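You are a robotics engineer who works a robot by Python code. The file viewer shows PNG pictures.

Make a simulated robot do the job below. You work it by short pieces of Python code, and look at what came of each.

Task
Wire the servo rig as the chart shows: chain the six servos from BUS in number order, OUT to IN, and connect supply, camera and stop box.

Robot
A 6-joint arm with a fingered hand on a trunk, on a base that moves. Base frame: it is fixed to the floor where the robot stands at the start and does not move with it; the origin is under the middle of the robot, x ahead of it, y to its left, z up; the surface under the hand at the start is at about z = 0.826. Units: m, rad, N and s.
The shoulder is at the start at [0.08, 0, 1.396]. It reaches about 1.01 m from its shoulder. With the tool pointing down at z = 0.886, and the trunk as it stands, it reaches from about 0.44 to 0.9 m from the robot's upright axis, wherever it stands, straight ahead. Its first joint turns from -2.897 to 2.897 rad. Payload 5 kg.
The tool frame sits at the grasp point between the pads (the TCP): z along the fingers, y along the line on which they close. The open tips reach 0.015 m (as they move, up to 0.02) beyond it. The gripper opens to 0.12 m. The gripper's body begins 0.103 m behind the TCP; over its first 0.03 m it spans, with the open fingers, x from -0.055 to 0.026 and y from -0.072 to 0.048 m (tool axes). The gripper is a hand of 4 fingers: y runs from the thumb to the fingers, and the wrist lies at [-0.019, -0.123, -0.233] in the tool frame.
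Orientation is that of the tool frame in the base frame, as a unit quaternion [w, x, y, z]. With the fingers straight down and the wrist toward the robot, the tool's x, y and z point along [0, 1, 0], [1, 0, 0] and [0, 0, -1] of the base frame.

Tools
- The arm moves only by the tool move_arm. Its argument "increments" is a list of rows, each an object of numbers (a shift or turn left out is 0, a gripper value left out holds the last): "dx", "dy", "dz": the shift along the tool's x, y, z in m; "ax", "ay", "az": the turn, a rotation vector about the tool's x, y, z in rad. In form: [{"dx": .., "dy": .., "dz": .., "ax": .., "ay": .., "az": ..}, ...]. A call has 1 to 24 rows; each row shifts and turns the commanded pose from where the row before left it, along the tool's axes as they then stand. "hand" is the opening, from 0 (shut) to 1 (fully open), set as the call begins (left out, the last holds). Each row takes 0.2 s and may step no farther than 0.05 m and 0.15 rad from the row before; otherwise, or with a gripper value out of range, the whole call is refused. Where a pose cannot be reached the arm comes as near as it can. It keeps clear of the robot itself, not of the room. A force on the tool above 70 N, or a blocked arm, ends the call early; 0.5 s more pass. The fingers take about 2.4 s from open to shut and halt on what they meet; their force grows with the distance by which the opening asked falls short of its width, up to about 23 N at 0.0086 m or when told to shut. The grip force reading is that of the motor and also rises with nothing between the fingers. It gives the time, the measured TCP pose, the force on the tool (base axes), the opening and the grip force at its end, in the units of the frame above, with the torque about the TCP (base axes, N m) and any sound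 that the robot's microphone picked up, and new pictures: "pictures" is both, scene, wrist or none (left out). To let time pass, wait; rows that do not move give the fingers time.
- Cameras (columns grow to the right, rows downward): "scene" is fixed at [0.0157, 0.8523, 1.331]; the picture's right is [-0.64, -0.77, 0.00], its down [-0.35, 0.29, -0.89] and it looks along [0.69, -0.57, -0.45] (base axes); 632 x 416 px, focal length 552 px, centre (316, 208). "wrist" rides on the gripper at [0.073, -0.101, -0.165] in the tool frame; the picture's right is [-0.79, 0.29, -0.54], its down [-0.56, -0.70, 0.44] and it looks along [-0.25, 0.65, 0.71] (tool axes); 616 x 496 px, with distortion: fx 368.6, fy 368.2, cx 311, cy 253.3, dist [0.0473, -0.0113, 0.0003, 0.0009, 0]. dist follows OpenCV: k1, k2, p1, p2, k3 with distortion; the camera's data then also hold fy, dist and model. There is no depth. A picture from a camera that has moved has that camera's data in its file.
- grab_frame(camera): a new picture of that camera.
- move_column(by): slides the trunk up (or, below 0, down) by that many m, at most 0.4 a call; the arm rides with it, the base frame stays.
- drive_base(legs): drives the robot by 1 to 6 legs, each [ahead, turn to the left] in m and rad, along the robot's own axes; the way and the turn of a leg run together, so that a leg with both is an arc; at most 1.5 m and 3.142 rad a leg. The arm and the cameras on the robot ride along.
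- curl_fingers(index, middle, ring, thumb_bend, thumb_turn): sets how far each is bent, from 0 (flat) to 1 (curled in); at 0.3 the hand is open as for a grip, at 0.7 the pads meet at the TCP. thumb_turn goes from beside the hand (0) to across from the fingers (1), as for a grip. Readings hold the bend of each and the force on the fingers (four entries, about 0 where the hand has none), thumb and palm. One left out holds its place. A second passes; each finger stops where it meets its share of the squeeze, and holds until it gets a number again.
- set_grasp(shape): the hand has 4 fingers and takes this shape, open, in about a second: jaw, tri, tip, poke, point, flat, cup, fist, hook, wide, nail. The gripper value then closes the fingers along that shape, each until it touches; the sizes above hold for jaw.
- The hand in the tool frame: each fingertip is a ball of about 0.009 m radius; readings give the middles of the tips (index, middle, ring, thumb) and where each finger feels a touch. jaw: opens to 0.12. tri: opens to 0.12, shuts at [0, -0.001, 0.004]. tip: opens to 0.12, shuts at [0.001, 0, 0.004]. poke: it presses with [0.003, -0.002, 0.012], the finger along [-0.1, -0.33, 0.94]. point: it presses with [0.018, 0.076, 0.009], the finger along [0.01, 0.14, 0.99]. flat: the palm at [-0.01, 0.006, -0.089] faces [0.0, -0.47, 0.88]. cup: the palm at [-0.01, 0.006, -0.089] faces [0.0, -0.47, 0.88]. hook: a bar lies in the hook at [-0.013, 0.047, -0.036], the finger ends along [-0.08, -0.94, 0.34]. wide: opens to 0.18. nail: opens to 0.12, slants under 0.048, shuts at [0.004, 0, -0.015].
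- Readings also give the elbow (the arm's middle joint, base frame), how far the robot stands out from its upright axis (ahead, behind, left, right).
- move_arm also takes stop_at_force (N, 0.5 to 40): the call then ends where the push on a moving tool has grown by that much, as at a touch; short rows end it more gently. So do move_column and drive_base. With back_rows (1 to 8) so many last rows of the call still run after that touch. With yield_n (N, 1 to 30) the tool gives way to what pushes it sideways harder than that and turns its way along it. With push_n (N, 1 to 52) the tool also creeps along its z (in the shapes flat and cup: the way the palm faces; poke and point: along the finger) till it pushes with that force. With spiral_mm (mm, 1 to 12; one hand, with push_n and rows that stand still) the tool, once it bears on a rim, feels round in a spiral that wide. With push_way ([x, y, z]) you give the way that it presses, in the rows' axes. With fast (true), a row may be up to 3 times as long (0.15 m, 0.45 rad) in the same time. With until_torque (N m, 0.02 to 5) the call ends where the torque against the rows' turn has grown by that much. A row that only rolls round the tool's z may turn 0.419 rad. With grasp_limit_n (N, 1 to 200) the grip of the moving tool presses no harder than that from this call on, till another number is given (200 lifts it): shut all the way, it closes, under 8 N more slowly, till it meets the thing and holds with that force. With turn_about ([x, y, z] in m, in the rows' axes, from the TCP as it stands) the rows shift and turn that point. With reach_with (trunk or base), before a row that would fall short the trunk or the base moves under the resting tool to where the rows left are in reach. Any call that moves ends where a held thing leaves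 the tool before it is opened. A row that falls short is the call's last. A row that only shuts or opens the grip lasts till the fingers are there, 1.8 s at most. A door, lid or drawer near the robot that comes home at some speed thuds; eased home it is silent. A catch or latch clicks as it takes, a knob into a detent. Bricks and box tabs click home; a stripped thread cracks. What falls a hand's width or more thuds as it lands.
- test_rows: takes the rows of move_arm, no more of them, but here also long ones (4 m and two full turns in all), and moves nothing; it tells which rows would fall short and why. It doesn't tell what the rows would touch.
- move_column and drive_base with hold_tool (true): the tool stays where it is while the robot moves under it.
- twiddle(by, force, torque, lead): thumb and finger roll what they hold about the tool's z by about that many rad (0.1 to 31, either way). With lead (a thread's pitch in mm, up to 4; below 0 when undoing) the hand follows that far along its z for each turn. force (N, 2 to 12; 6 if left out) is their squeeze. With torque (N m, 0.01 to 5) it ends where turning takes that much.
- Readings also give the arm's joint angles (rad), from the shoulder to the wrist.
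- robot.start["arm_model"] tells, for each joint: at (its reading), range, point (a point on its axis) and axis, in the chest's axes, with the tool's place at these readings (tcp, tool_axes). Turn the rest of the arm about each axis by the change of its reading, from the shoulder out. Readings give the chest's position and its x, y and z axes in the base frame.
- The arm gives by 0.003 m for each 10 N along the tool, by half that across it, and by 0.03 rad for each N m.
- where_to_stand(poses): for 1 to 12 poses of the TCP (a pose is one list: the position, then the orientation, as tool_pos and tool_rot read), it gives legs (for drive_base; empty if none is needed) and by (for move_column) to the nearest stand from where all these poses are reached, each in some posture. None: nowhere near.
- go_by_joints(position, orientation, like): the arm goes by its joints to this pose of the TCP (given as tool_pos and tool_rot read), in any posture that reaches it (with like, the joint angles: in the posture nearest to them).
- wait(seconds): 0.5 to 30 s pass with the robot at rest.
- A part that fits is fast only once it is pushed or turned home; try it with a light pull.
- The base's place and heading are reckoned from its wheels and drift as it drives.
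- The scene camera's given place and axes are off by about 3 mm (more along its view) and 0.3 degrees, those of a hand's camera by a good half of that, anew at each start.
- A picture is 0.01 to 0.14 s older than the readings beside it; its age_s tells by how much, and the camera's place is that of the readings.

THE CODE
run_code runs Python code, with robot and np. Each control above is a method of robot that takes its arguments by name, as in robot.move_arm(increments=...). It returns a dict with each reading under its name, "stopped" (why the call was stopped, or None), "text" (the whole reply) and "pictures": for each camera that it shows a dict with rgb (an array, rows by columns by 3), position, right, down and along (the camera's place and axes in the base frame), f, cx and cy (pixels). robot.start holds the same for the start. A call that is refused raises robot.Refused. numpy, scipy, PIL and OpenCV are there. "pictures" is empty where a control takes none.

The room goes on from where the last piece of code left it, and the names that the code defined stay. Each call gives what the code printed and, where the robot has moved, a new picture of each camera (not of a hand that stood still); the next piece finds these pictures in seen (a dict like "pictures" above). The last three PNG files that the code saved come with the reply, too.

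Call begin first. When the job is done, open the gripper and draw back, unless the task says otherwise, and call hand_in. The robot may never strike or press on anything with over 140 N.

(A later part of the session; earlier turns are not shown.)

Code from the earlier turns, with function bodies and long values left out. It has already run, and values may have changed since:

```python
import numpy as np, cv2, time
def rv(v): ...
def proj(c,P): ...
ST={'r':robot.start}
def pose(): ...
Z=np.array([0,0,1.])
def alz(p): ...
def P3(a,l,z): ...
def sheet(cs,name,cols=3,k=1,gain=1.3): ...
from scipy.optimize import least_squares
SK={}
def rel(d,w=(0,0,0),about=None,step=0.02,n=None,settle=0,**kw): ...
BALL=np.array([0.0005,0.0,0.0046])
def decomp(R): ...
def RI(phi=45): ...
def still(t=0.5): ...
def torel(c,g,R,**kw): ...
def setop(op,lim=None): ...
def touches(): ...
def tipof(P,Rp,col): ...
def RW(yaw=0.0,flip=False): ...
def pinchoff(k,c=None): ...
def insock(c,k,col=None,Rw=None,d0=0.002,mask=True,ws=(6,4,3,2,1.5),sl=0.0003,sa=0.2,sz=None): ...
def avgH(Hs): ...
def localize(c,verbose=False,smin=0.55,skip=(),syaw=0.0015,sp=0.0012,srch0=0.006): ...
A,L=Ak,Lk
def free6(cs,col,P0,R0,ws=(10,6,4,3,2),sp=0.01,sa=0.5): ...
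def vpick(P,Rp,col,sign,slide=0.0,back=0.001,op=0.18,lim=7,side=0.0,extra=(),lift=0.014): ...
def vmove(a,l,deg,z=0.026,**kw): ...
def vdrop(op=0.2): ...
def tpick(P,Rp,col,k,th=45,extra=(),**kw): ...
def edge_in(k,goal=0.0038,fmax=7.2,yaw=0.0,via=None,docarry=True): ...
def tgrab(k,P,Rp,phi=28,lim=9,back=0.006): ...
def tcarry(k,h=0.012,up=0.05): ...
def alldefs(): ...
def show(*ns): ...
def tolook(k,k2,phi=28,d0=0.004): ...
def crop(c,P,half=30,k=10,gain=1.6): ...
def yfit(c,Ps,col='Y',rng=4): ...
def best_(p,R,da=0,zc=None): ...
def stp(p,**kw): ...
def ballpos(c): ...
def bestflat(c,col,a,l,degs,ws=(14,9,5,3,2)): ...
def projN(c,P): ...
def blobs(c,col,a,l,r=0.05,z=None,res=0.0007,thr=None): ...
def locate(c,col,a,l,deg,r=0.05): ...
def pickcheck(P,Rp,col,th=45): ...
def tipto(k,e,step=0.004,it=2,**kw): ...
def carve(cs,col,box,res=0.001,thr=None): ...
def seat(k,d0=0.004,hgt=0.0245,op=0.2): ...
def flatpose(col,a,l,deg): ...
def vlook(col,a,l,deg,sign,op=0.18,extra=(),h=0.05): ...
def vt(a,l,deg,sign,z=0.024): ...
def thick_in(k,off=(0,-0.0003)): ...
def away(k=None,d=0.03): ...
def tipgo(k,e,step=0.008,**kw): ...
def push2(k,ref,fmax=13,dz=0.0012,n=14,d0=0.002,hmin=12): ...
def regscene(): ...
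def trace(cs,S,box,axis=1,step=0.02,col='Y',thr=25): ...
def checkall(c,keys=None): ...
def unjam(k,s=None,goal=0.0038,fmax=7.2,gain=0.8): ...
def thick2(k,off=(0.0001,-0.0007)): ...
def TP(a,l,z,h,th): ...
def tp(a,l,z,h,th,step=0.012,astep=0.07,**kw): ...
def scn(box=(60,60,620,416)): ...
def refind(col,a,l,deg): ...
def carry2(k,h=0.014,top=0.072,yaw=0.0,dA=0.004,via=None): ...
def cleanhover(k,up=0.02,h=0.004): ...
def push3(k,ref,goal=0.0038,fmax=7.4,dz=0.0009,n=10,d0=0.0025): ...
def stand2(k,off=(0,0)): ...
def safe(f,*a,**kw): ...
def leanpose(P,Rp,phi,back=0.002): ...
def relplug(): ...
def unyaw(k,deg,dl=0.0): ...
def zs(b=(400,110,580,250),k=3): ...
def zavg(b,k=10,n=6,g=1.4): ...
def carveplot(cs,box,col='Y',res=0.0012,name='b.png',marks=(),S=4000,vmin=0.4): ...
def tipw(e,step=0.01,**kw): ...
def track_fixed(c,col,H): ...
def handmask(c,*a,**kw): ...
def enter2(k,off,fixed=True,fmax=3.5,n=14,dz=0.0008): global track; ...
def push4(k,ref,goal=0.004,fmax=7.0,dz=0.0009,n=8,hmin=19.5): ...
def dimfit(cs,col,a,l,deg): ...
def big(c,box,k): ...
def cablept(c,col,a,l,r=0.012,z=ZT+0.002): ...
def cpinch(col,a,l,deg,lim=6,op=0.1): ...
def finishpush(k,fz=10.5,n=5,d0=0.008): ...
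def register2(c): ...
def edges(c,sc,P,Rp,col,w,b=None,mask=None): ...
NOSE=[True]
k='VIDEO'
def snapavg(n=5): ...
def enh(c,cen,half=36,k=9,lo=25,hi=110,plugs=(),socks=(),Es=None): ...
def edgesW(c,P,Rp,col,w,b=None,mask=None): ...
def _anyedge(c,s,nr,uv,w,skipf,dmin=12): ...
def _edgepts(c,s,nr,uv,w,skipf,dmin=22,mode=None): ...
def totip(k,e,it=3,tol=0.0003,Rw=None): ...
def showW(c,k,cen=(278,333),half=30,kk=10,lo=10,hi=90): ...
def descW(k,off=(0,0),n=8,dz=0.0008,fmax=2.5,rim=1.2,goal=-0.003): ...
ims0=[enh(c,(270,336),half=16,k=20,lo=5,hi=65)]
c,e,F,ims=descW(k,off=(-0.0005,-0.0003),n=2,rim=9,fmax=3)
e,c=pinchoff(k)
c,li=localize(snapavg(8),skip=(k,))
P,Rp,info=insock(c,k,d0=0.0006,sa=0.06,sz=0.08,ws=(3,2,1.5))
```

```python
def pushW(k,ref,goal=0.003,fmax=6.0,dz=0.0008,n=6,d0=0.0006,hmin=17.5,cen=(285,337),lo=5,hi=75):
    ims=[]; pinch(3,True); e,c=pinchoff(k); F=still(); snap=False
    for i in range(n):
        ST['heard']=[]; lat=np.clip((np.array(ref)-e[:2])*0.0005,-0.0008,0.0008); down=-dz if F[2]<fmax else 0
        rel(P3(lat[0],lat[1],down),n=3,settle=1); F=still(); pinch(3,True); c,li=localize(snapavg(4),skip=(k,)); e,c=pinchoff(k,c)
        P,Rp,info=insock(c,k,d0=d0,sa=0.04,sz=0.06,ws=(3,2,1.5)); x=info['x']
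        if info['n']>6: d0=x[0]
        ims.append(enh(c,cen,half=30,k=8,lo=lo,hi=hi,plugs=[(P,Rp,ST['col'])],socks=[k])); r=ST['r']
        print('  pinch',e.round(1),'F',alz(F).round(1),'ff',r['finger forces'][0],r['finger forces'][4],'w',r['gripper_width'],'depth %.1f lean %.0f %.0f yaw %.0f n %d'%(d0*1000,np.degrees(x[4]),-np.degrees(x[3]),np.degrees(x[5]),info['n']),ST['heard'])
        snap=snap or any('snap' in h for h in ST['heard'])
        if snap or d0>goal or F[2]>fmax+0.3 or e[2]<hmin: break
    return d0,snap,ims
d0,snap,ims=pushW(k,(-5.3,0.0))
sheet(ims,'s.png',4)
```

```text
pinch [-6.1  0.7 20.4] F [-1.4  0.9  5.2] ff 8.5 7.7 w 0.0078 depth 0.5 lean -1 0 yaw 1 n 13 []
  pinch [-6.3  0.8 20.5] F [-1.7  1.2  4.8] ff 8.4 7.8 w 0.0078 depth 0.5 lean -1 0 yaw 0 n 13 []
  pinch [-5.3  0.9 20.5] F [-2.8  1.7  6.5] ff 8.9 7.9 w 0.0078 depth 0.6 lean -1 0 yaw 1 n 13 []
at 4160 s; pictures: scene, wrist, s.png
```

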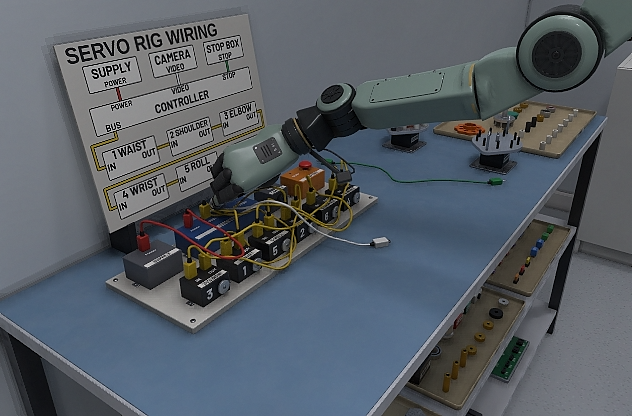

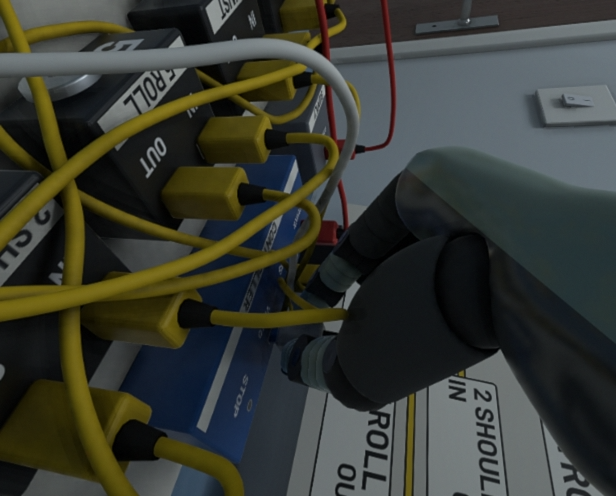

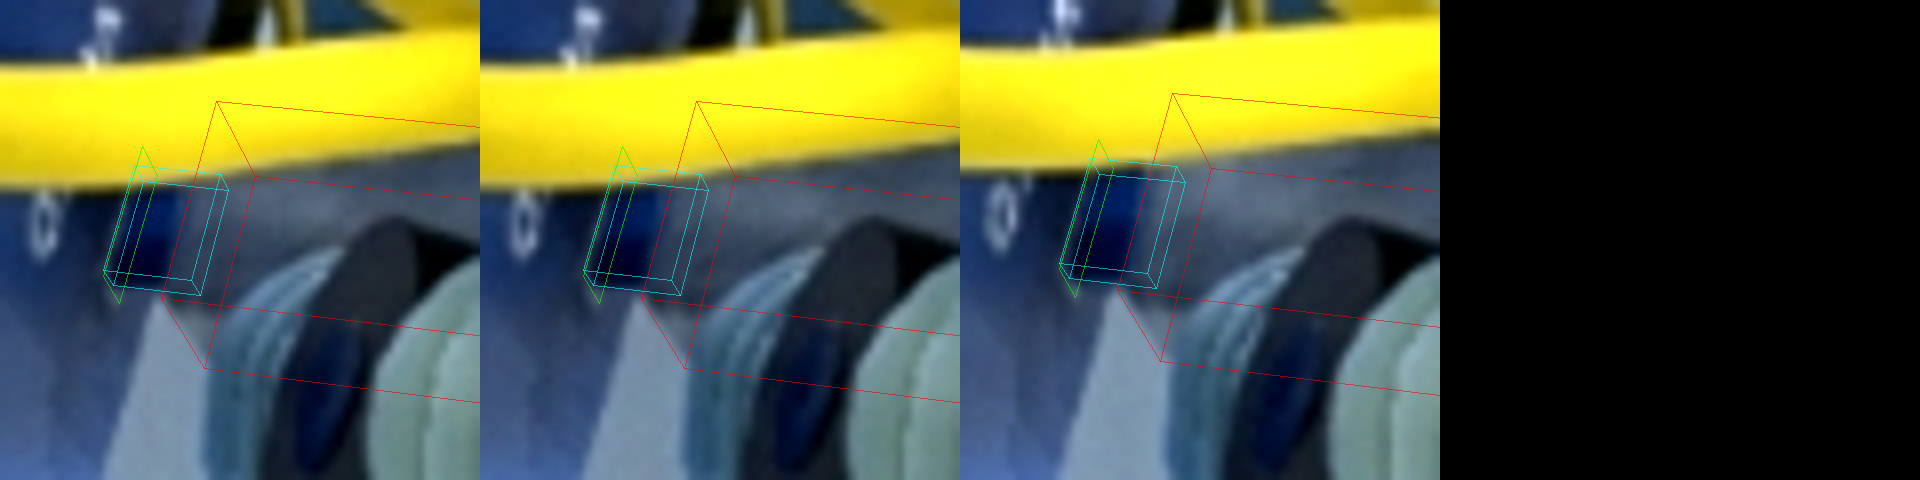

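```python
def relax(k,fz=2.2,fa=-0.3,n=6):
    for i in range(n):
        F=alz(still())
        if abs(F[2]-fz)<0.8 and abs(F[0]-fa)<0.6 and abs(F[1])<0.6: break
        rel(P3(np.clip((F[0]-fa)*0.0004,-0.0008,0.0008),np.clip(F[1]*0.0003,-0.0007,0.0007),np.clip((F[2]-fz)*0.0005,-0.0008,0.0015)),n=2,settle=1)
    return F
def stW(k,d0=0.0006,cen=(285,337),lo=5,hi=75,tag=''):
    F=still(); pinch(3,True); c,li=localize(snapavg(4),skip=(k,)); e,c=pinchoff(k,c)
    P,Rp,info=insock(c,k,d0=d0,sa=0.04,sz=0.06,ws=(3,2,1.5)); x=info['x']; r=ST['r']
    print(tag,'pinch',e.round(1),'F',alz(F).round(1),'ff',r['finger forces'][0],r['finger forces'][4],'depth %.1f lean %.0f %.0f yaw %.0f n %d lm %d'%(x[0]*1000,np.degrees(x[4]),-np.degrees(x[3]),np.degrees(x[5]),info['n'],li['n']))
    return dict(c=c,e=e,F=alz(F),d=x[0],im=enh(c,cen,half=30,k=8,lo=lo,hi=hi,plugs=[(P,Rp,ST['col'])],socks=[k]))
def turnW(k,c,deg):
    rel(np.zeros(3),Z*np.radians(deg),about=pose()[0]+(SK[k][1]-c['tool'][0]),n=3,settle=1)
relax(k); s=stW(k,tag='relaxed'); ims=[s['im']]
for dg in (2.5,2.5,2):
    turnW(k,s['c'],dg); relax(k); s=stW(k,tag='+%.1f'%dg); ims.append(s['im'])
    if s['d']>0.0013: break
sheet(ims,'s.png',4)
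```

```text
relaxed pinch [-5.2 -0.7 21.3] F [-0.5  0.   1.4] ff 4.2 4.4 depth 0.6 lean -1 -1 yaw 1 n 10 lm 7
+2.5 pinch [-5.1  1.3 21. ] F [-0.4 -0.7  2.2] ff 8.4 8.5 depth 0.8 lean -2 1 yaw 2 n 22 lm 6
+2.5 pinch [-5.3  0.6 21.5] F [-0.7 -0.4  2.6] ff 8.9 9.2 depth 0.7 lean -2 1 yaw 2 n 20 lm 9
+2.0 pinch [-5.1 -0.8 21.7] F [-0.5 -0.3  2.4] ff 9.1 9.3 depth 0.8 lean -2 1 yaw 3 n 21 lm 8
at 4181 s; pictures: scene, wrist, s.png
```

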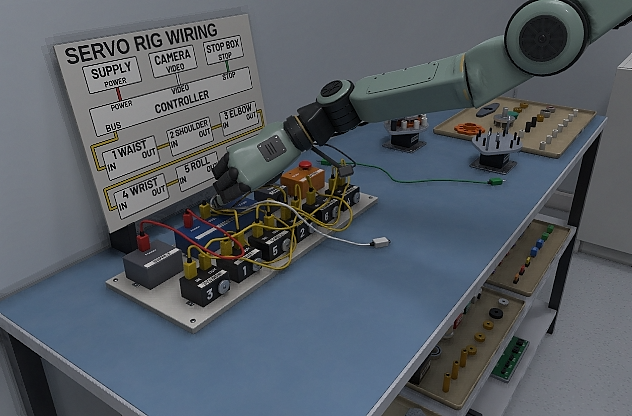

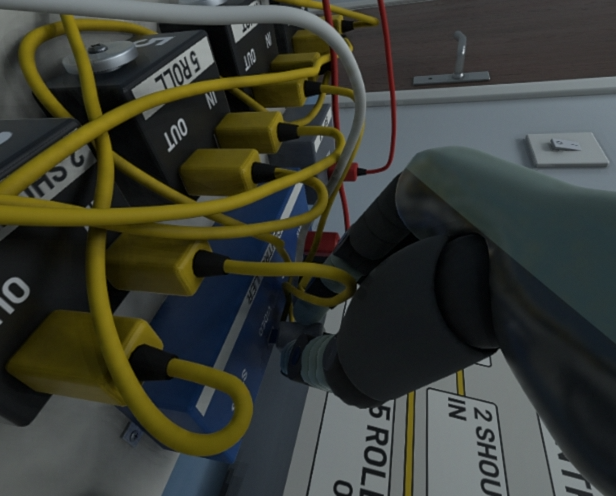

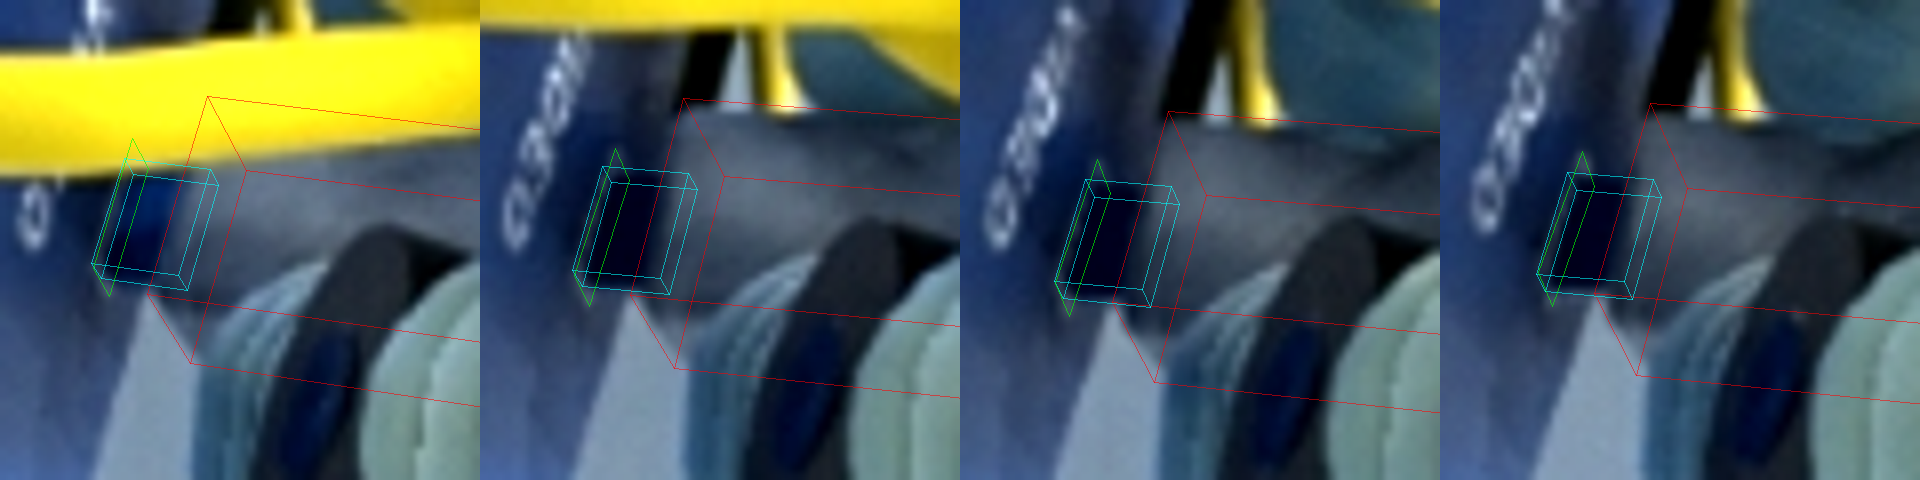

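```python
c,li=localize(snapavg(12),skip=(k,))
P,Rp,info=insock(c,k,d0=0.0007,sa=0.1,sz=0.2,ws=(3,2,1.5,1.2),sl=0.0004); print(info['txt'])
p0,R0=c['tool']; print('in hand w',(R0.T@Rp[:,1]).round(3),'n',(R0.T@Rp[:,0]).round(3),'hand heading',decomp(R0))
sheet([enh(c,(274,328),half=22,k=15,lo=0,hi=55),enh(c,(274,328),half=22,k=15,lo=0,hi=55,plugs=[(P,Rp,'W')],socks=[k],Es=info['Es'][0]),enh(c,(292,320),half=47,k=7,lo=0,hi=70)],'s.png',3)
```

```text
depth 0.7 off [ 0.1 -0.4] top leans (A,L) -2.1 1.6 yaw 10.5 sd [1.9 3.1 3.7] n=22 med 0.17
in hand w [-0.186 -0.981  0.059] n [ 0.703 -0.091  0.706] hand heading (np.float64(180.86534902703164), np.float64(-0.8232379683626543), array([-0.0454,  0.0011,  0.0489]))
at 4181 s; pictures: s.png
```

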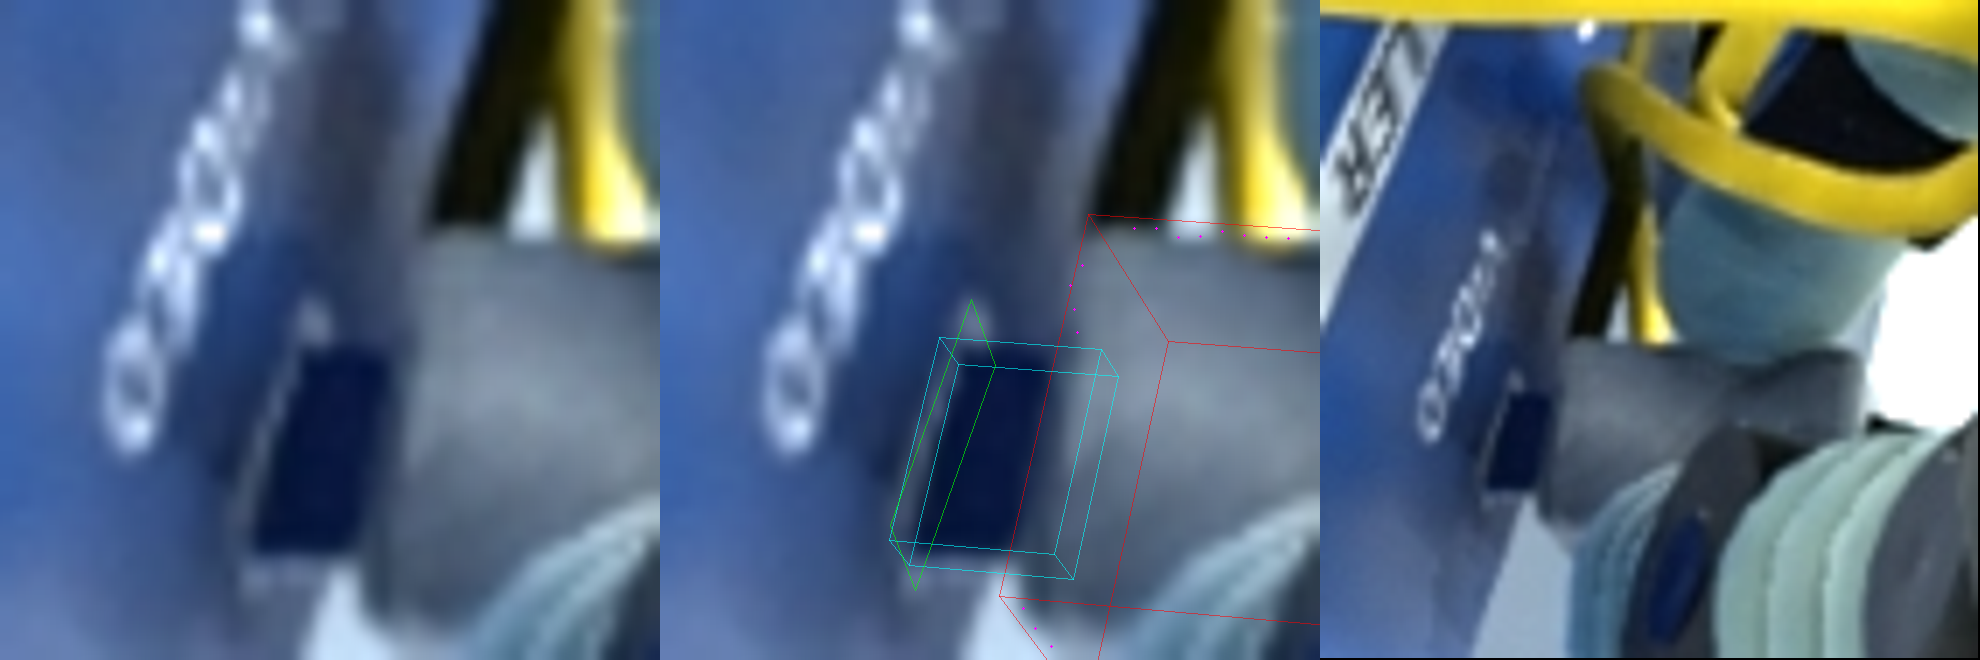

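```python
s=dict(c=c); ims=[]
for dg in (-3,-3,-3,-2.5,-2.5):
    turnW(k,s['c'],dg); relax(k,fz=3.0,fa=-0.5); s=stW(k,tag='%.1f'%dg); ims.append(s['im'])
    if s['d']>0.0014: break
print(decomp(pose()[1]))
sheet(ims,'s.png',4)
```

```text
-3.0 pinch [-4.3 -0.2 20.9] F [-0.8  0.1  2.8] ff 9.1 8.8 depth 0.8 lean -2 1 yaw 3 n 20 lm 9
STOPPED: stopped in row 1: the held thing left the tool; the commanded pose is now t
Traceback (most recent call last):
  File "code385", line 3, in <module>
    turnW(k,s['c'],dg); relax(k,fz=3.0,fa=-0.5); s=stW(k,tag='%.1f'%dg); ims.append(s['im'])
                        ~~~~~^^^^^^^^^^^^^^^^^^
  File "code383", line 5, in relax
    rel(P3(np.clip((F[0]-fa)*0.0004,-0.0008,0.0008),np.clip(F[1]*0.0003,-0.0007,0.0007),np.clip((F[2]-fz)*0.0005,-0.0008,0.0015)),n=2,settle=1)
    ~~~^^^^^^^^^^^^^^^^^^^^^^^^^^^^^^^^^^^^^^^^^^^^^^^^^^^^^^^^^^^^^^^^^^^^^^^^^^^^^^^^^^^^^^^^^^^^^^^^^^^^^^^^^^^^^^^^^^^^^^^^^^^^^^^^^^^^^^^^
RuntimeError: LOST the held thing
at 4188 s; pictures: scene, wrist
```

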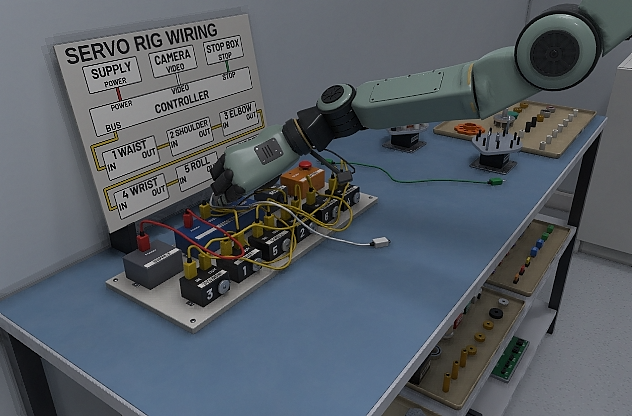

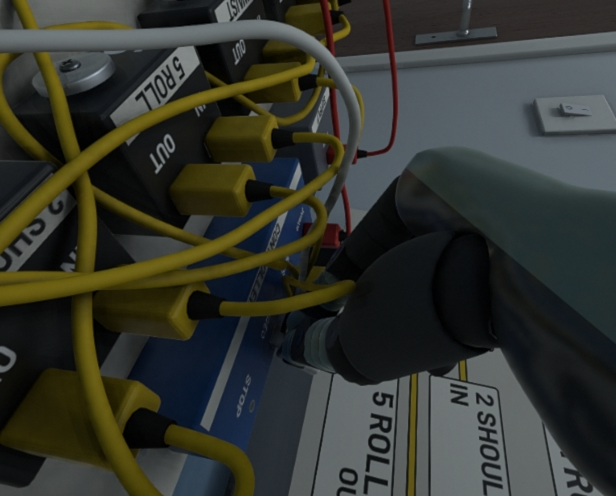

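```python
print(ST['heard']); F=still(); print(alz(F).round(1),ST['r']['finger forces'],touches())
c,li=localize(snapavg(6),skip=(k,))
sheet([enh(c,(285,335),half=47,k=7,lo=0,hi=70,socks=[k]),zavg((190,165,260,235),9)],'s.png',2)
```

```text
[]
[-0.4  0.  -0.2] [0.0, 0.1, 0.0, 0.0, 0.0, 0.0] [None, None, None, None]
at 4194 s; pictures: scene, wrist, s.png
```

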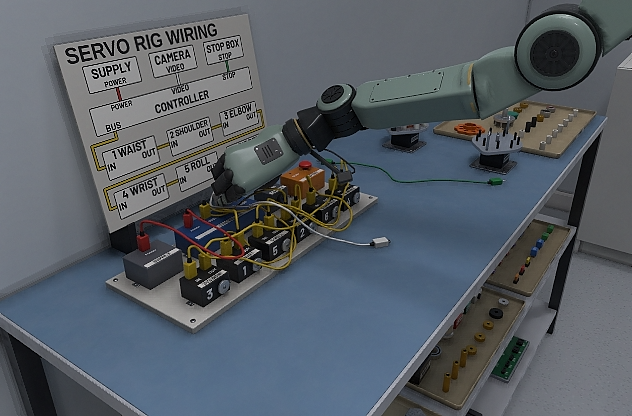

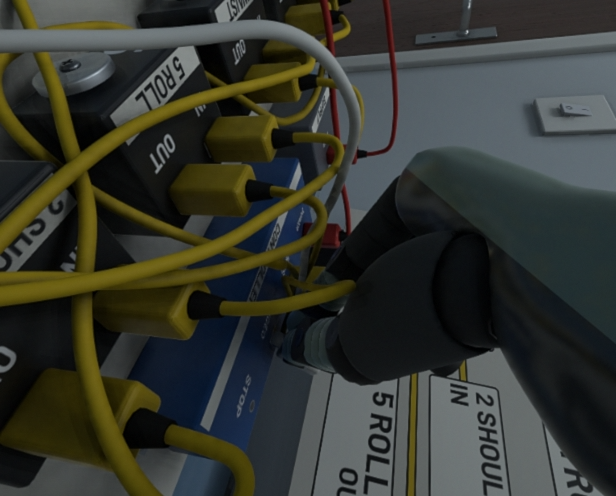

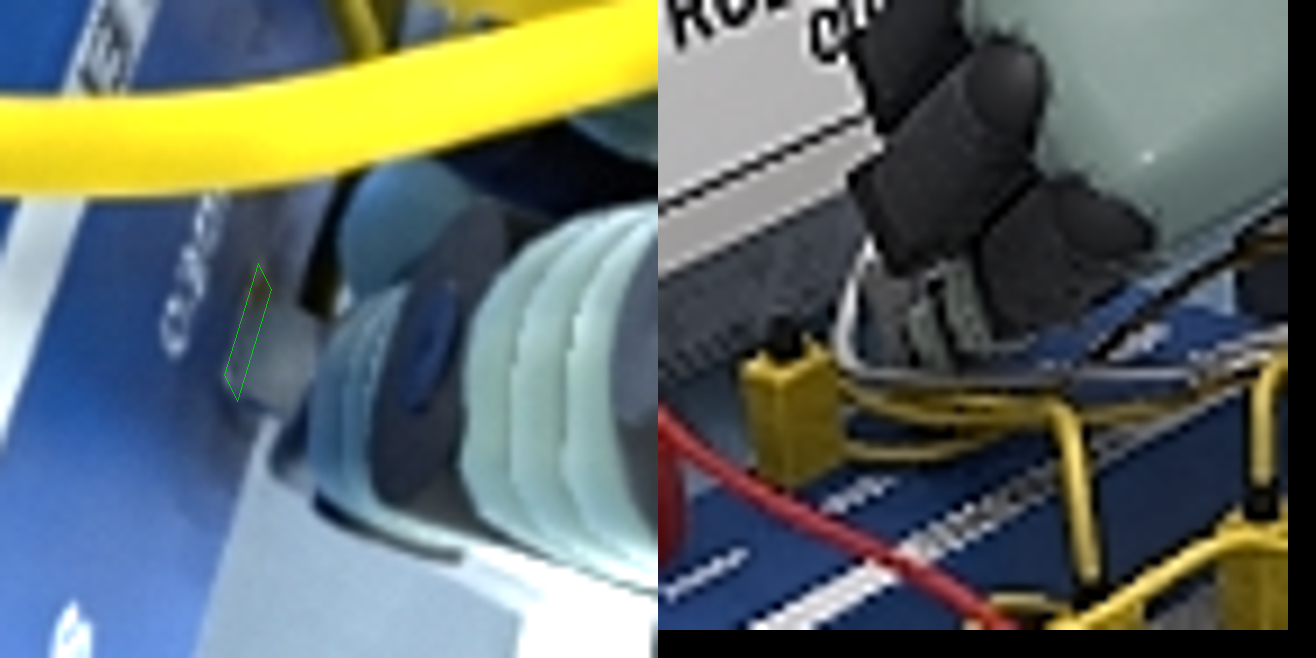

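```python
ims=[]
for op in (0.08,0.16):
    setop(op); F=still(); print(alz(F).round(1),ST['r']['finger forces'])
    c,li=localize(snapavg(6),skip=(k,)); ims.append(enh(c,(292,335),half=40,k=8,lo=0,hi=80,socks=[k]))
sheet(ims+[zavg((190,165,260,235),9)],'s.png',3)
```

```text
[0.1 0.1 0.3] [0.1, 0.1, 0.1, 0.1, 0.0, 0.0]
[ 0.2 -0.2  0. ] [0.0, 0.0, 0.0, 0.1, 0.0, 0.0]
at 4199 s; pictures: scene, wrist, s.png
```

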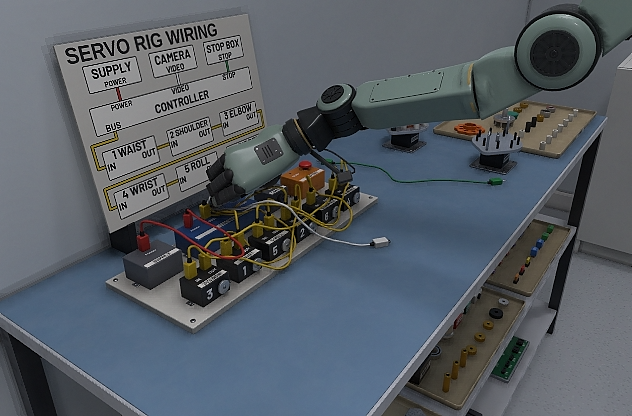

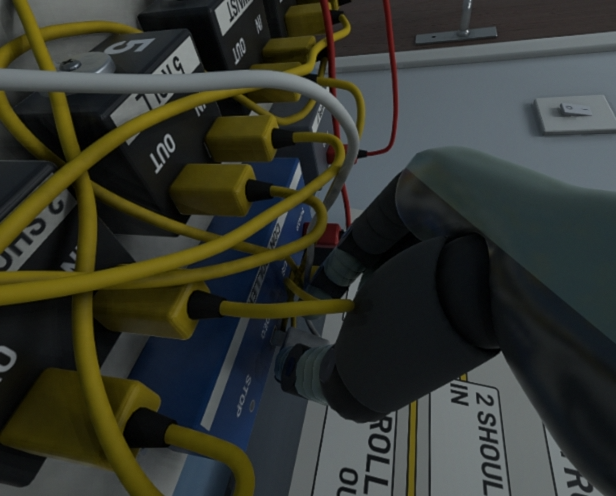

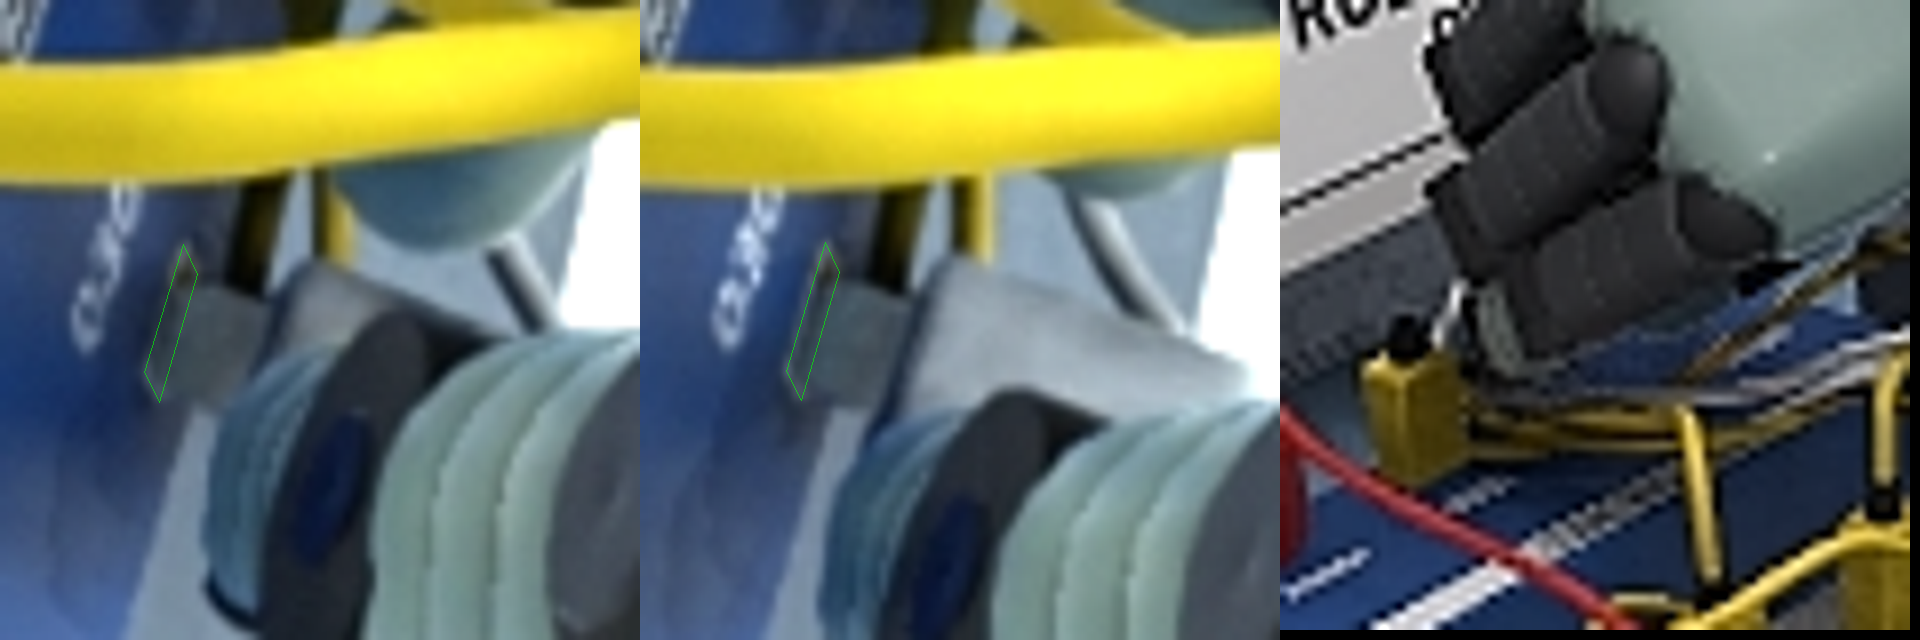

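```python
c,li=localize(snapavg(10),skip=(k,)); NOSE[0]=False
best=[]
for ln in (15,25,35):
    Rw=rv(L*np.radians(ln))@RW()
    P,Rp,info=insock(c,k,Rw=Rw,d0=0.0003,sa=0.12,sz=0.1,ws=(5,3,2,1.5),sl=0.0005); print(ln,info['txt'],alz(Rp[:,0]).round(2),(alz(P-SK[k][1])*1000).round(1)); best.append((P,Rp,info))
sheet([enh(c,(292,335),half=40,k=8,lo=0,hi=80,socks=[k],plugs=[(P,Rp,'W')],Es=info['Es'][0]) for P,Rp,info in best],'s.png',3)
p,R=c['tool']; print([(alz(p+R@np.array(t)-SK[k][1])*1000).round(1) for t in np.array(ST['r']['fingertips'])[[0,3]]])
```

```text
15 depth 3.9 off [ 0.6 -1.3] top leans (A,L) 0.5 -5.3 yaw 10.4 sd [1.8 4.5 4.7] n=32 med 0.40 [-0.27  0.04 -0.96] [ 4.8 -1.9 14.7]
25 depth 1.7 off [ 0.3 -0.7] top leans (A,L) 4.6 -0.1 yaw -1.7 sd [2.4 4.7 4.9] n=30 med 0.16 [-0.49  0.02 -0.87] [ 8.9 -0.9 15.2]
35 depth -0.2 off [ 0.3 -0.6] top leans (A,L) 0.4 0.6 yaw 2.6 sd [4.2 4.9 4.1] n=29 med 0.17 [-0.58 -0.03 -0.81] [11.5  0.1 15.8]
[array([-4.2, 18.6, 19.9]), array([ -9.1, -20.2,  18.6])]
at 4199 s; pictures: s.png
```

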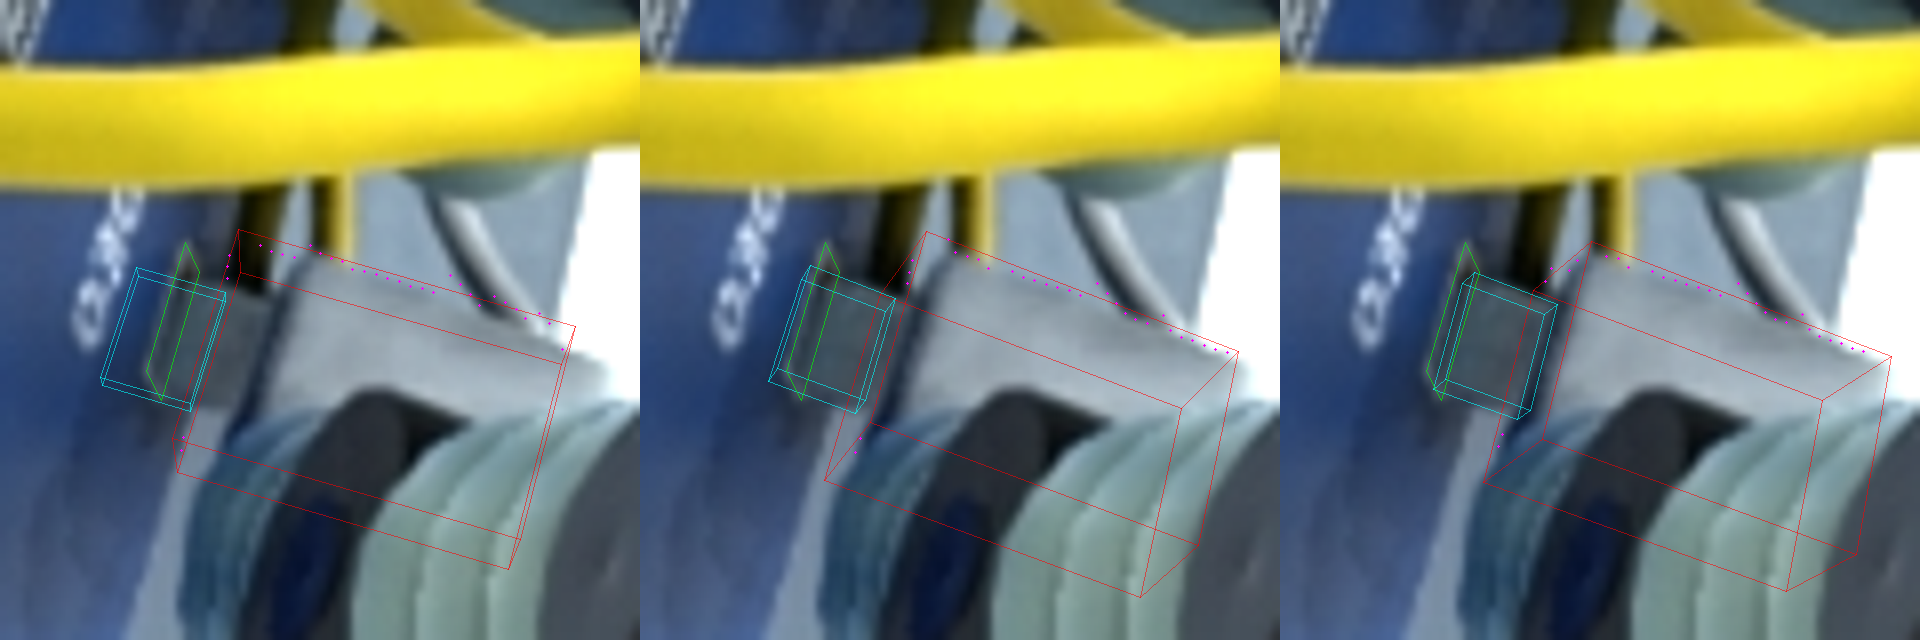

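```python
Rh=c['tool'][1]; ims=[]; cl=[c]
def mid(c): 
    p,R=c['tool']; return (alz(p+R@BALL-SK[k][1])*1000).round(1)
print(mid(c))
for e in ((-5,0,24),(0,0,25),(4,0,24.5)):
    r=torel(c,SK[k][1]+P3(*e)/1000-Rh@BALL,Rh,step=0.002,settle=1,stop_at_force=1.5); F=still()
    c,li=localize(snapavg(6),skip=(k,)); cl.append(c)
    P,Rp,info=insock(c,k,Rw=rv(L*np.radians(32))@RW(),d0=0.0,sa=0.08,sz=0.1,ws=(3,2,1.5),sl=0.0004)
    print(mid(c),alz(F).round(1),ST['r']['finger forces'][0],info['txt'],(alz(P-SK[k][1])*1000).round(1))
    ims.append(enh(c,(288,335),half=40,k=8,lo=0,hi=80,socks=[k],plugs=[(P,Rp,'W')]))
sheet(ims,'s.png',3)
```

```text
[-6.6 -0.1 19. ]
[-5.3  0.5 23.9] [-0.3  0.1  0.2] 0.0 depth -0.2 off [ 0.2 -0.4] top leans (A,L) 0.3 -8.7 yaw 18.4 sd [1.3 3.9 1.5] n=30 med 0.37 [10.5  0.4 16.5]
[ 0.2 -0.6 25.4] [-0.1 -0.   0.1] 0.0 depth 0.7 off [ 0.1 -0.3] top leans (A,L) -1.0 -2.7 yaw -4.3 sd [2.7 3.6 3.3] n=36 med 0.58 [ 9.6 -1.7 15.8]
[ 4.3  0.3 24. ] [-0.  -0.1  0.4] 0.0 depth 0.6 off [ 0.1 -0.2] top leans (A,L) 10.9 5.7 yaw -7.3 sd [1.9 1.8 3.8] n=39 med 0.60 [12.8 -0.2 13.6]
at 4203 s; pictures: scene, wrist, s.png
```

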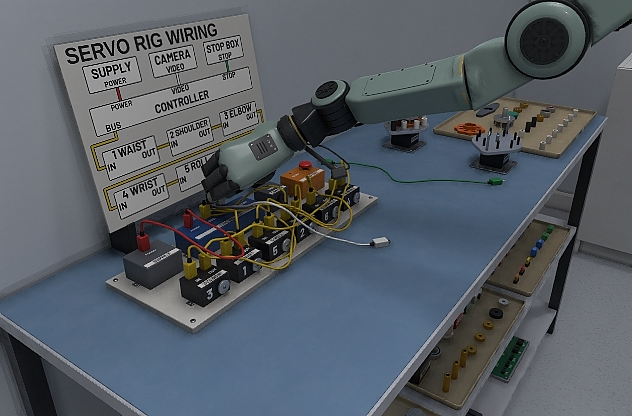

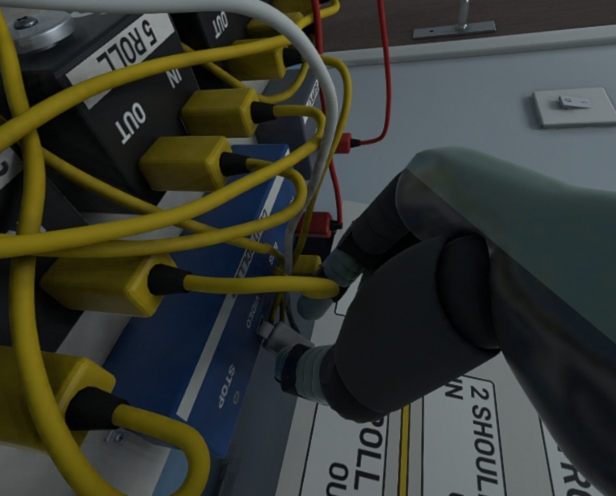

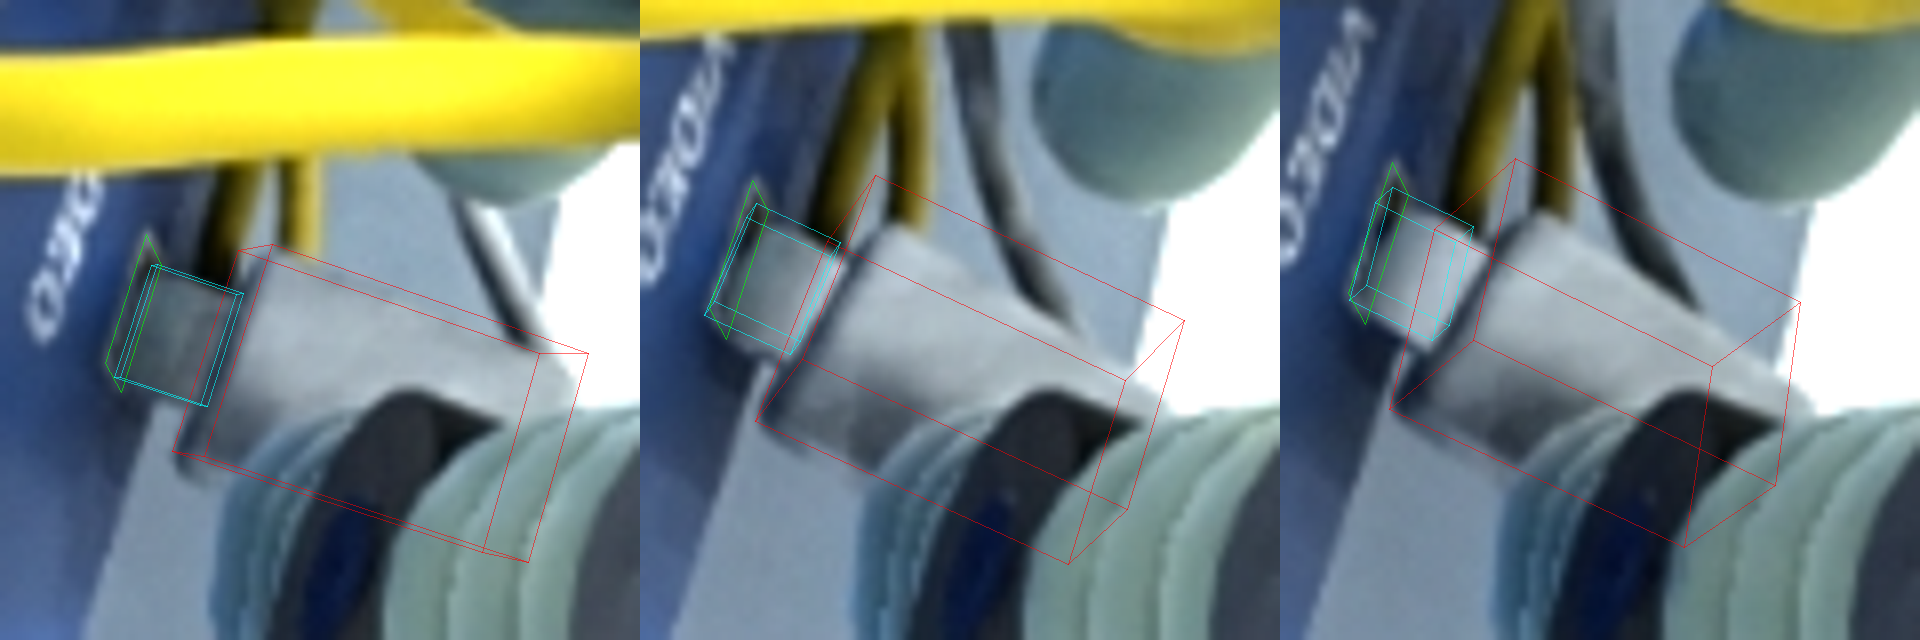

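```python
c,li=localize(snapavg(12),skip=(k,)); NOSE[0]=True
def handfit(c,pts,P0,R0,col='W',prior=None):
    """pts: list of (local point, pixel)"""
    def f(x): return P0+x[:3],R0@rv(x[3:])
    def res(x):
        P,Rp=f(x); r=np.concatenate([proj(c,P+Rp@np.array(l)/1000)-np.array(u) for l,u in pts])
        return np.r_[r,prior(P,Rp) if prior else [],x[3:]*0.3]
    s=least_squares(res,np.zeros(6),x_scale=0.001); return (*f(s.x),np.abs(s.fun).max())
def px(x,y,x0=1280): return (288-40+(x-x0)/8-0.5,335-40+y/8-0.5)
# local axes: n (nose), w (to the right), t (toward the hand)
pts=[((12.1,-7.3,5.5),px(1545,212)),((12.1,7.3,5.5),px(1432,392)),((-12.1,-7.3,5.5),px(1808,402)),((19.2,-3.9,0.8),px(1405,203)),((19.2,3.9,0.8),px(1360,305)),((12.5,-4.1,0.3),px(1490,248)),((12.5,4.1,0.0),px(1425,352)),((12.1,7.3,-5.5),px(1397,405))]
R0=rv(L*np.radians(50))@RW(); P0=SK[k][1]-R0[:,0]*0.0192
P,Rp,mx=handfit(c,pts,P0,R0,prior=lambda P,Rp:alz(tipof(P,Rp,'W')-SK[k][1])/0.0015); print(mx,(alz(P-SK[k][1])*1000).round(1),alz(Rp[:,0]).round(2),alz(Rp[:,1]).round(2),(alz(tipof(P,Rp,'W')-SK[k][1])*1000).round(1))
P2,Rp2,info=free6([c],'W',P,Rp,ws=(2,1.5,1.5),sp=0.001,sa=0.1); print(info['txt'],(alz(P2-SK[k][1])*1000).round(1),alz(Rp2[:,1]).round(2),(alz(tipof(P2,Rp2,'W')-SK[k][1])*1000).round(1))
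sheet([enh(c,(288,335),half=40,k=8,lo=0,hi=80,socks=[k],plugs=[(P,Rp,'W')]),enh(c,(288,335),half=40,k=8,lo=0,hi=80,socks=[k],plugs=[(P2,Rp2,'W')],Es=info['Es'][0]),zavg((190,165,260,235),9)],'s.png',3)
p,R=c['tool']; print([(alz(p+R@np.array(t)-SK[k][1])*1000).round(1) for t in np.array(ST['r']['fingertips'])[[0,3]]],ST['r']['finger forces'])
```

```text
1.2276052116147866 [12.8 -3.6 14.6] [-0.64  0.17 -0.75] [ 0.09 -0.95 -0.29] [ 0.6 -0.3  0.1]
centre [901.8 186.1 886.9] n [-0.67  0.17 -0.73] t [-0.75 -0.16  0.65] pts 60 med 0.20 inl 0.87 [12.8 -3.9 14.8] [ 0.01 -0.97 -0.24] [-0.  -0.7  0.9]
[array([ 5.6, 18.1, 24.6]), array([  1.9, -19.8,  23.7])] [0.0, 0.0, 0.0, 0.1, 0.1, 0.0]
at 4203 s; pictures: s.png
```

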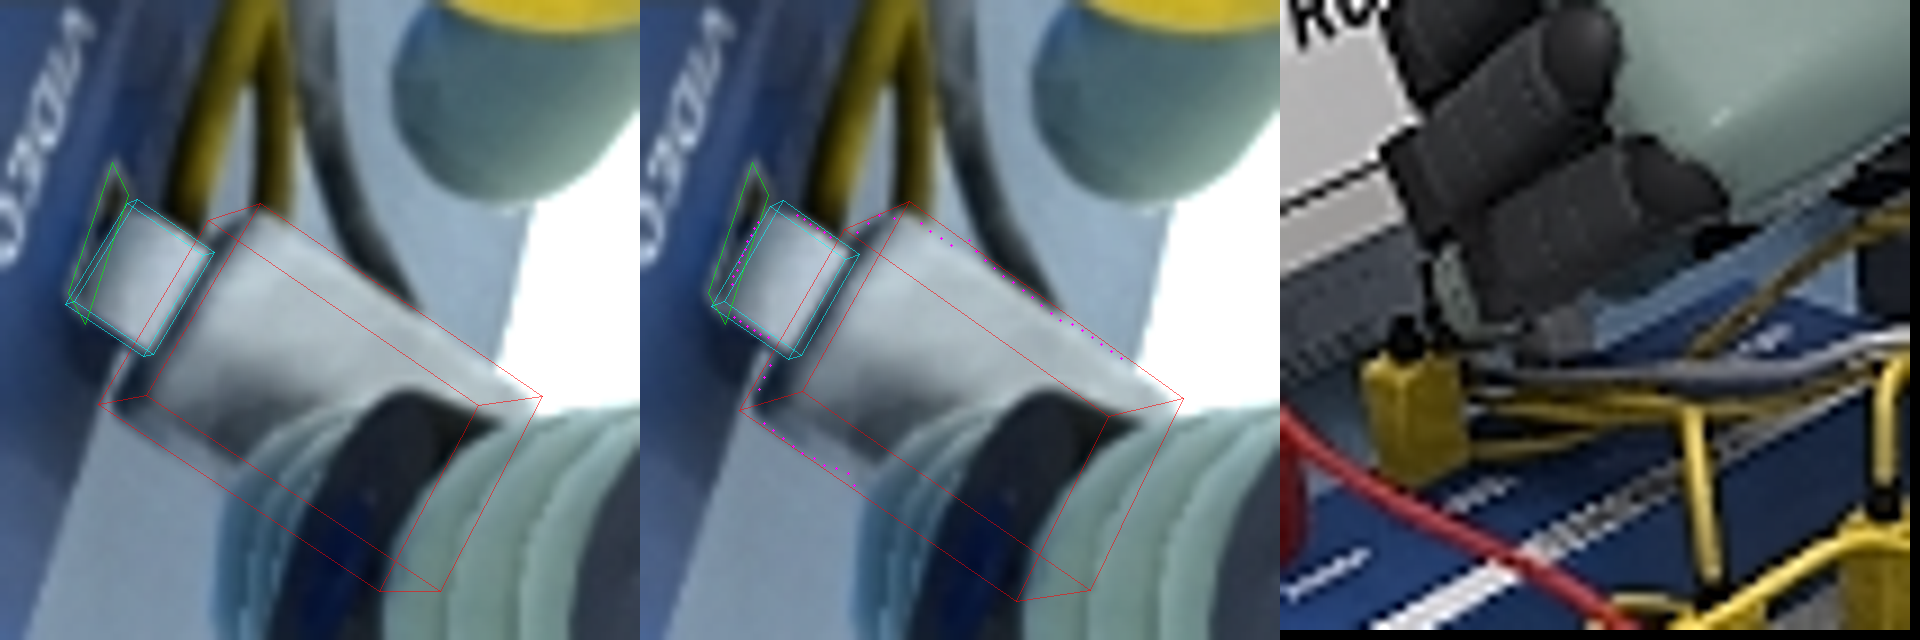

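```python
Pl,Rl=(P+P2)/2,avgH([(P,Rp),(P2,Rp2)])[1]
setop(0.19)
Rh=rv(A*np.radians(8))@RI(42); print(alz(Rh[:,1]).round(2))
ims=[]
tgt=Pl+Rl@np.array([-0.004,0,0.0012])
print('target',(alz(tgt-SK[k][1])*1000).round(1))
for B in (SK[k][1]+P3(0.003,-0.004,0.027),tgt+Rl[:,2]*0.008+0.001*Z):
    r=torel(c,B-Rh@BALL,Rh,step=0.002,settle=1,stop_at_force=1.5); F=still()
    c,li=localize(snapavg(6),skip=(k,))
    P3_,Rp3,info=free6([c],'W',Pl,Rl,ws=(3,2,1.5),sp=0.001,sa=0.1)
    print(mid(c),alz(F).round(1),ST['r']['finger forces'][0],ST['r']['finger forces'][4],li['n'],info['txt'],(alz(P3_-SK[k][1])*1000).round(1))
    ims.append(enh(c,(288,335),half=40,k=8,lo=0,hi=80,socks=[k],plugs=[(Pl,Rl,'W')]))
sheet(ims,'s.png',2)
```

```text
[0.   0.99 0.14]
target [14.5 -4.7 18.4]
[ 2.2 -5.1 27. ] [0.2 0.  0. ] 0.0 0.0 10 centre [901.1 185.6 887. ] n [-0.64  0.19 -0.74] t [-0.77 -0.14  0.62] pts 67 med 0.21 inl 0.82 [12.2 -4.4 15. ]
out of reach, approached as far as the arm can: row 2 (row 2: the arm is stretched; short by 0.003 m and 0.0 rad)
[ 2.8 -5.  27.4] [ 0.1 -0.5  0.2] 0.1 0.0 9 centre [901.1 185.7 886.9] n [-0.67  0.17 -0.72] t [-0.74 -0.14  0.66] pts 67 med 0.22 inl 0.82 [12.1 -4.3 14.9]
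at 4207 s; pictures: scene, wrist, s.png
```

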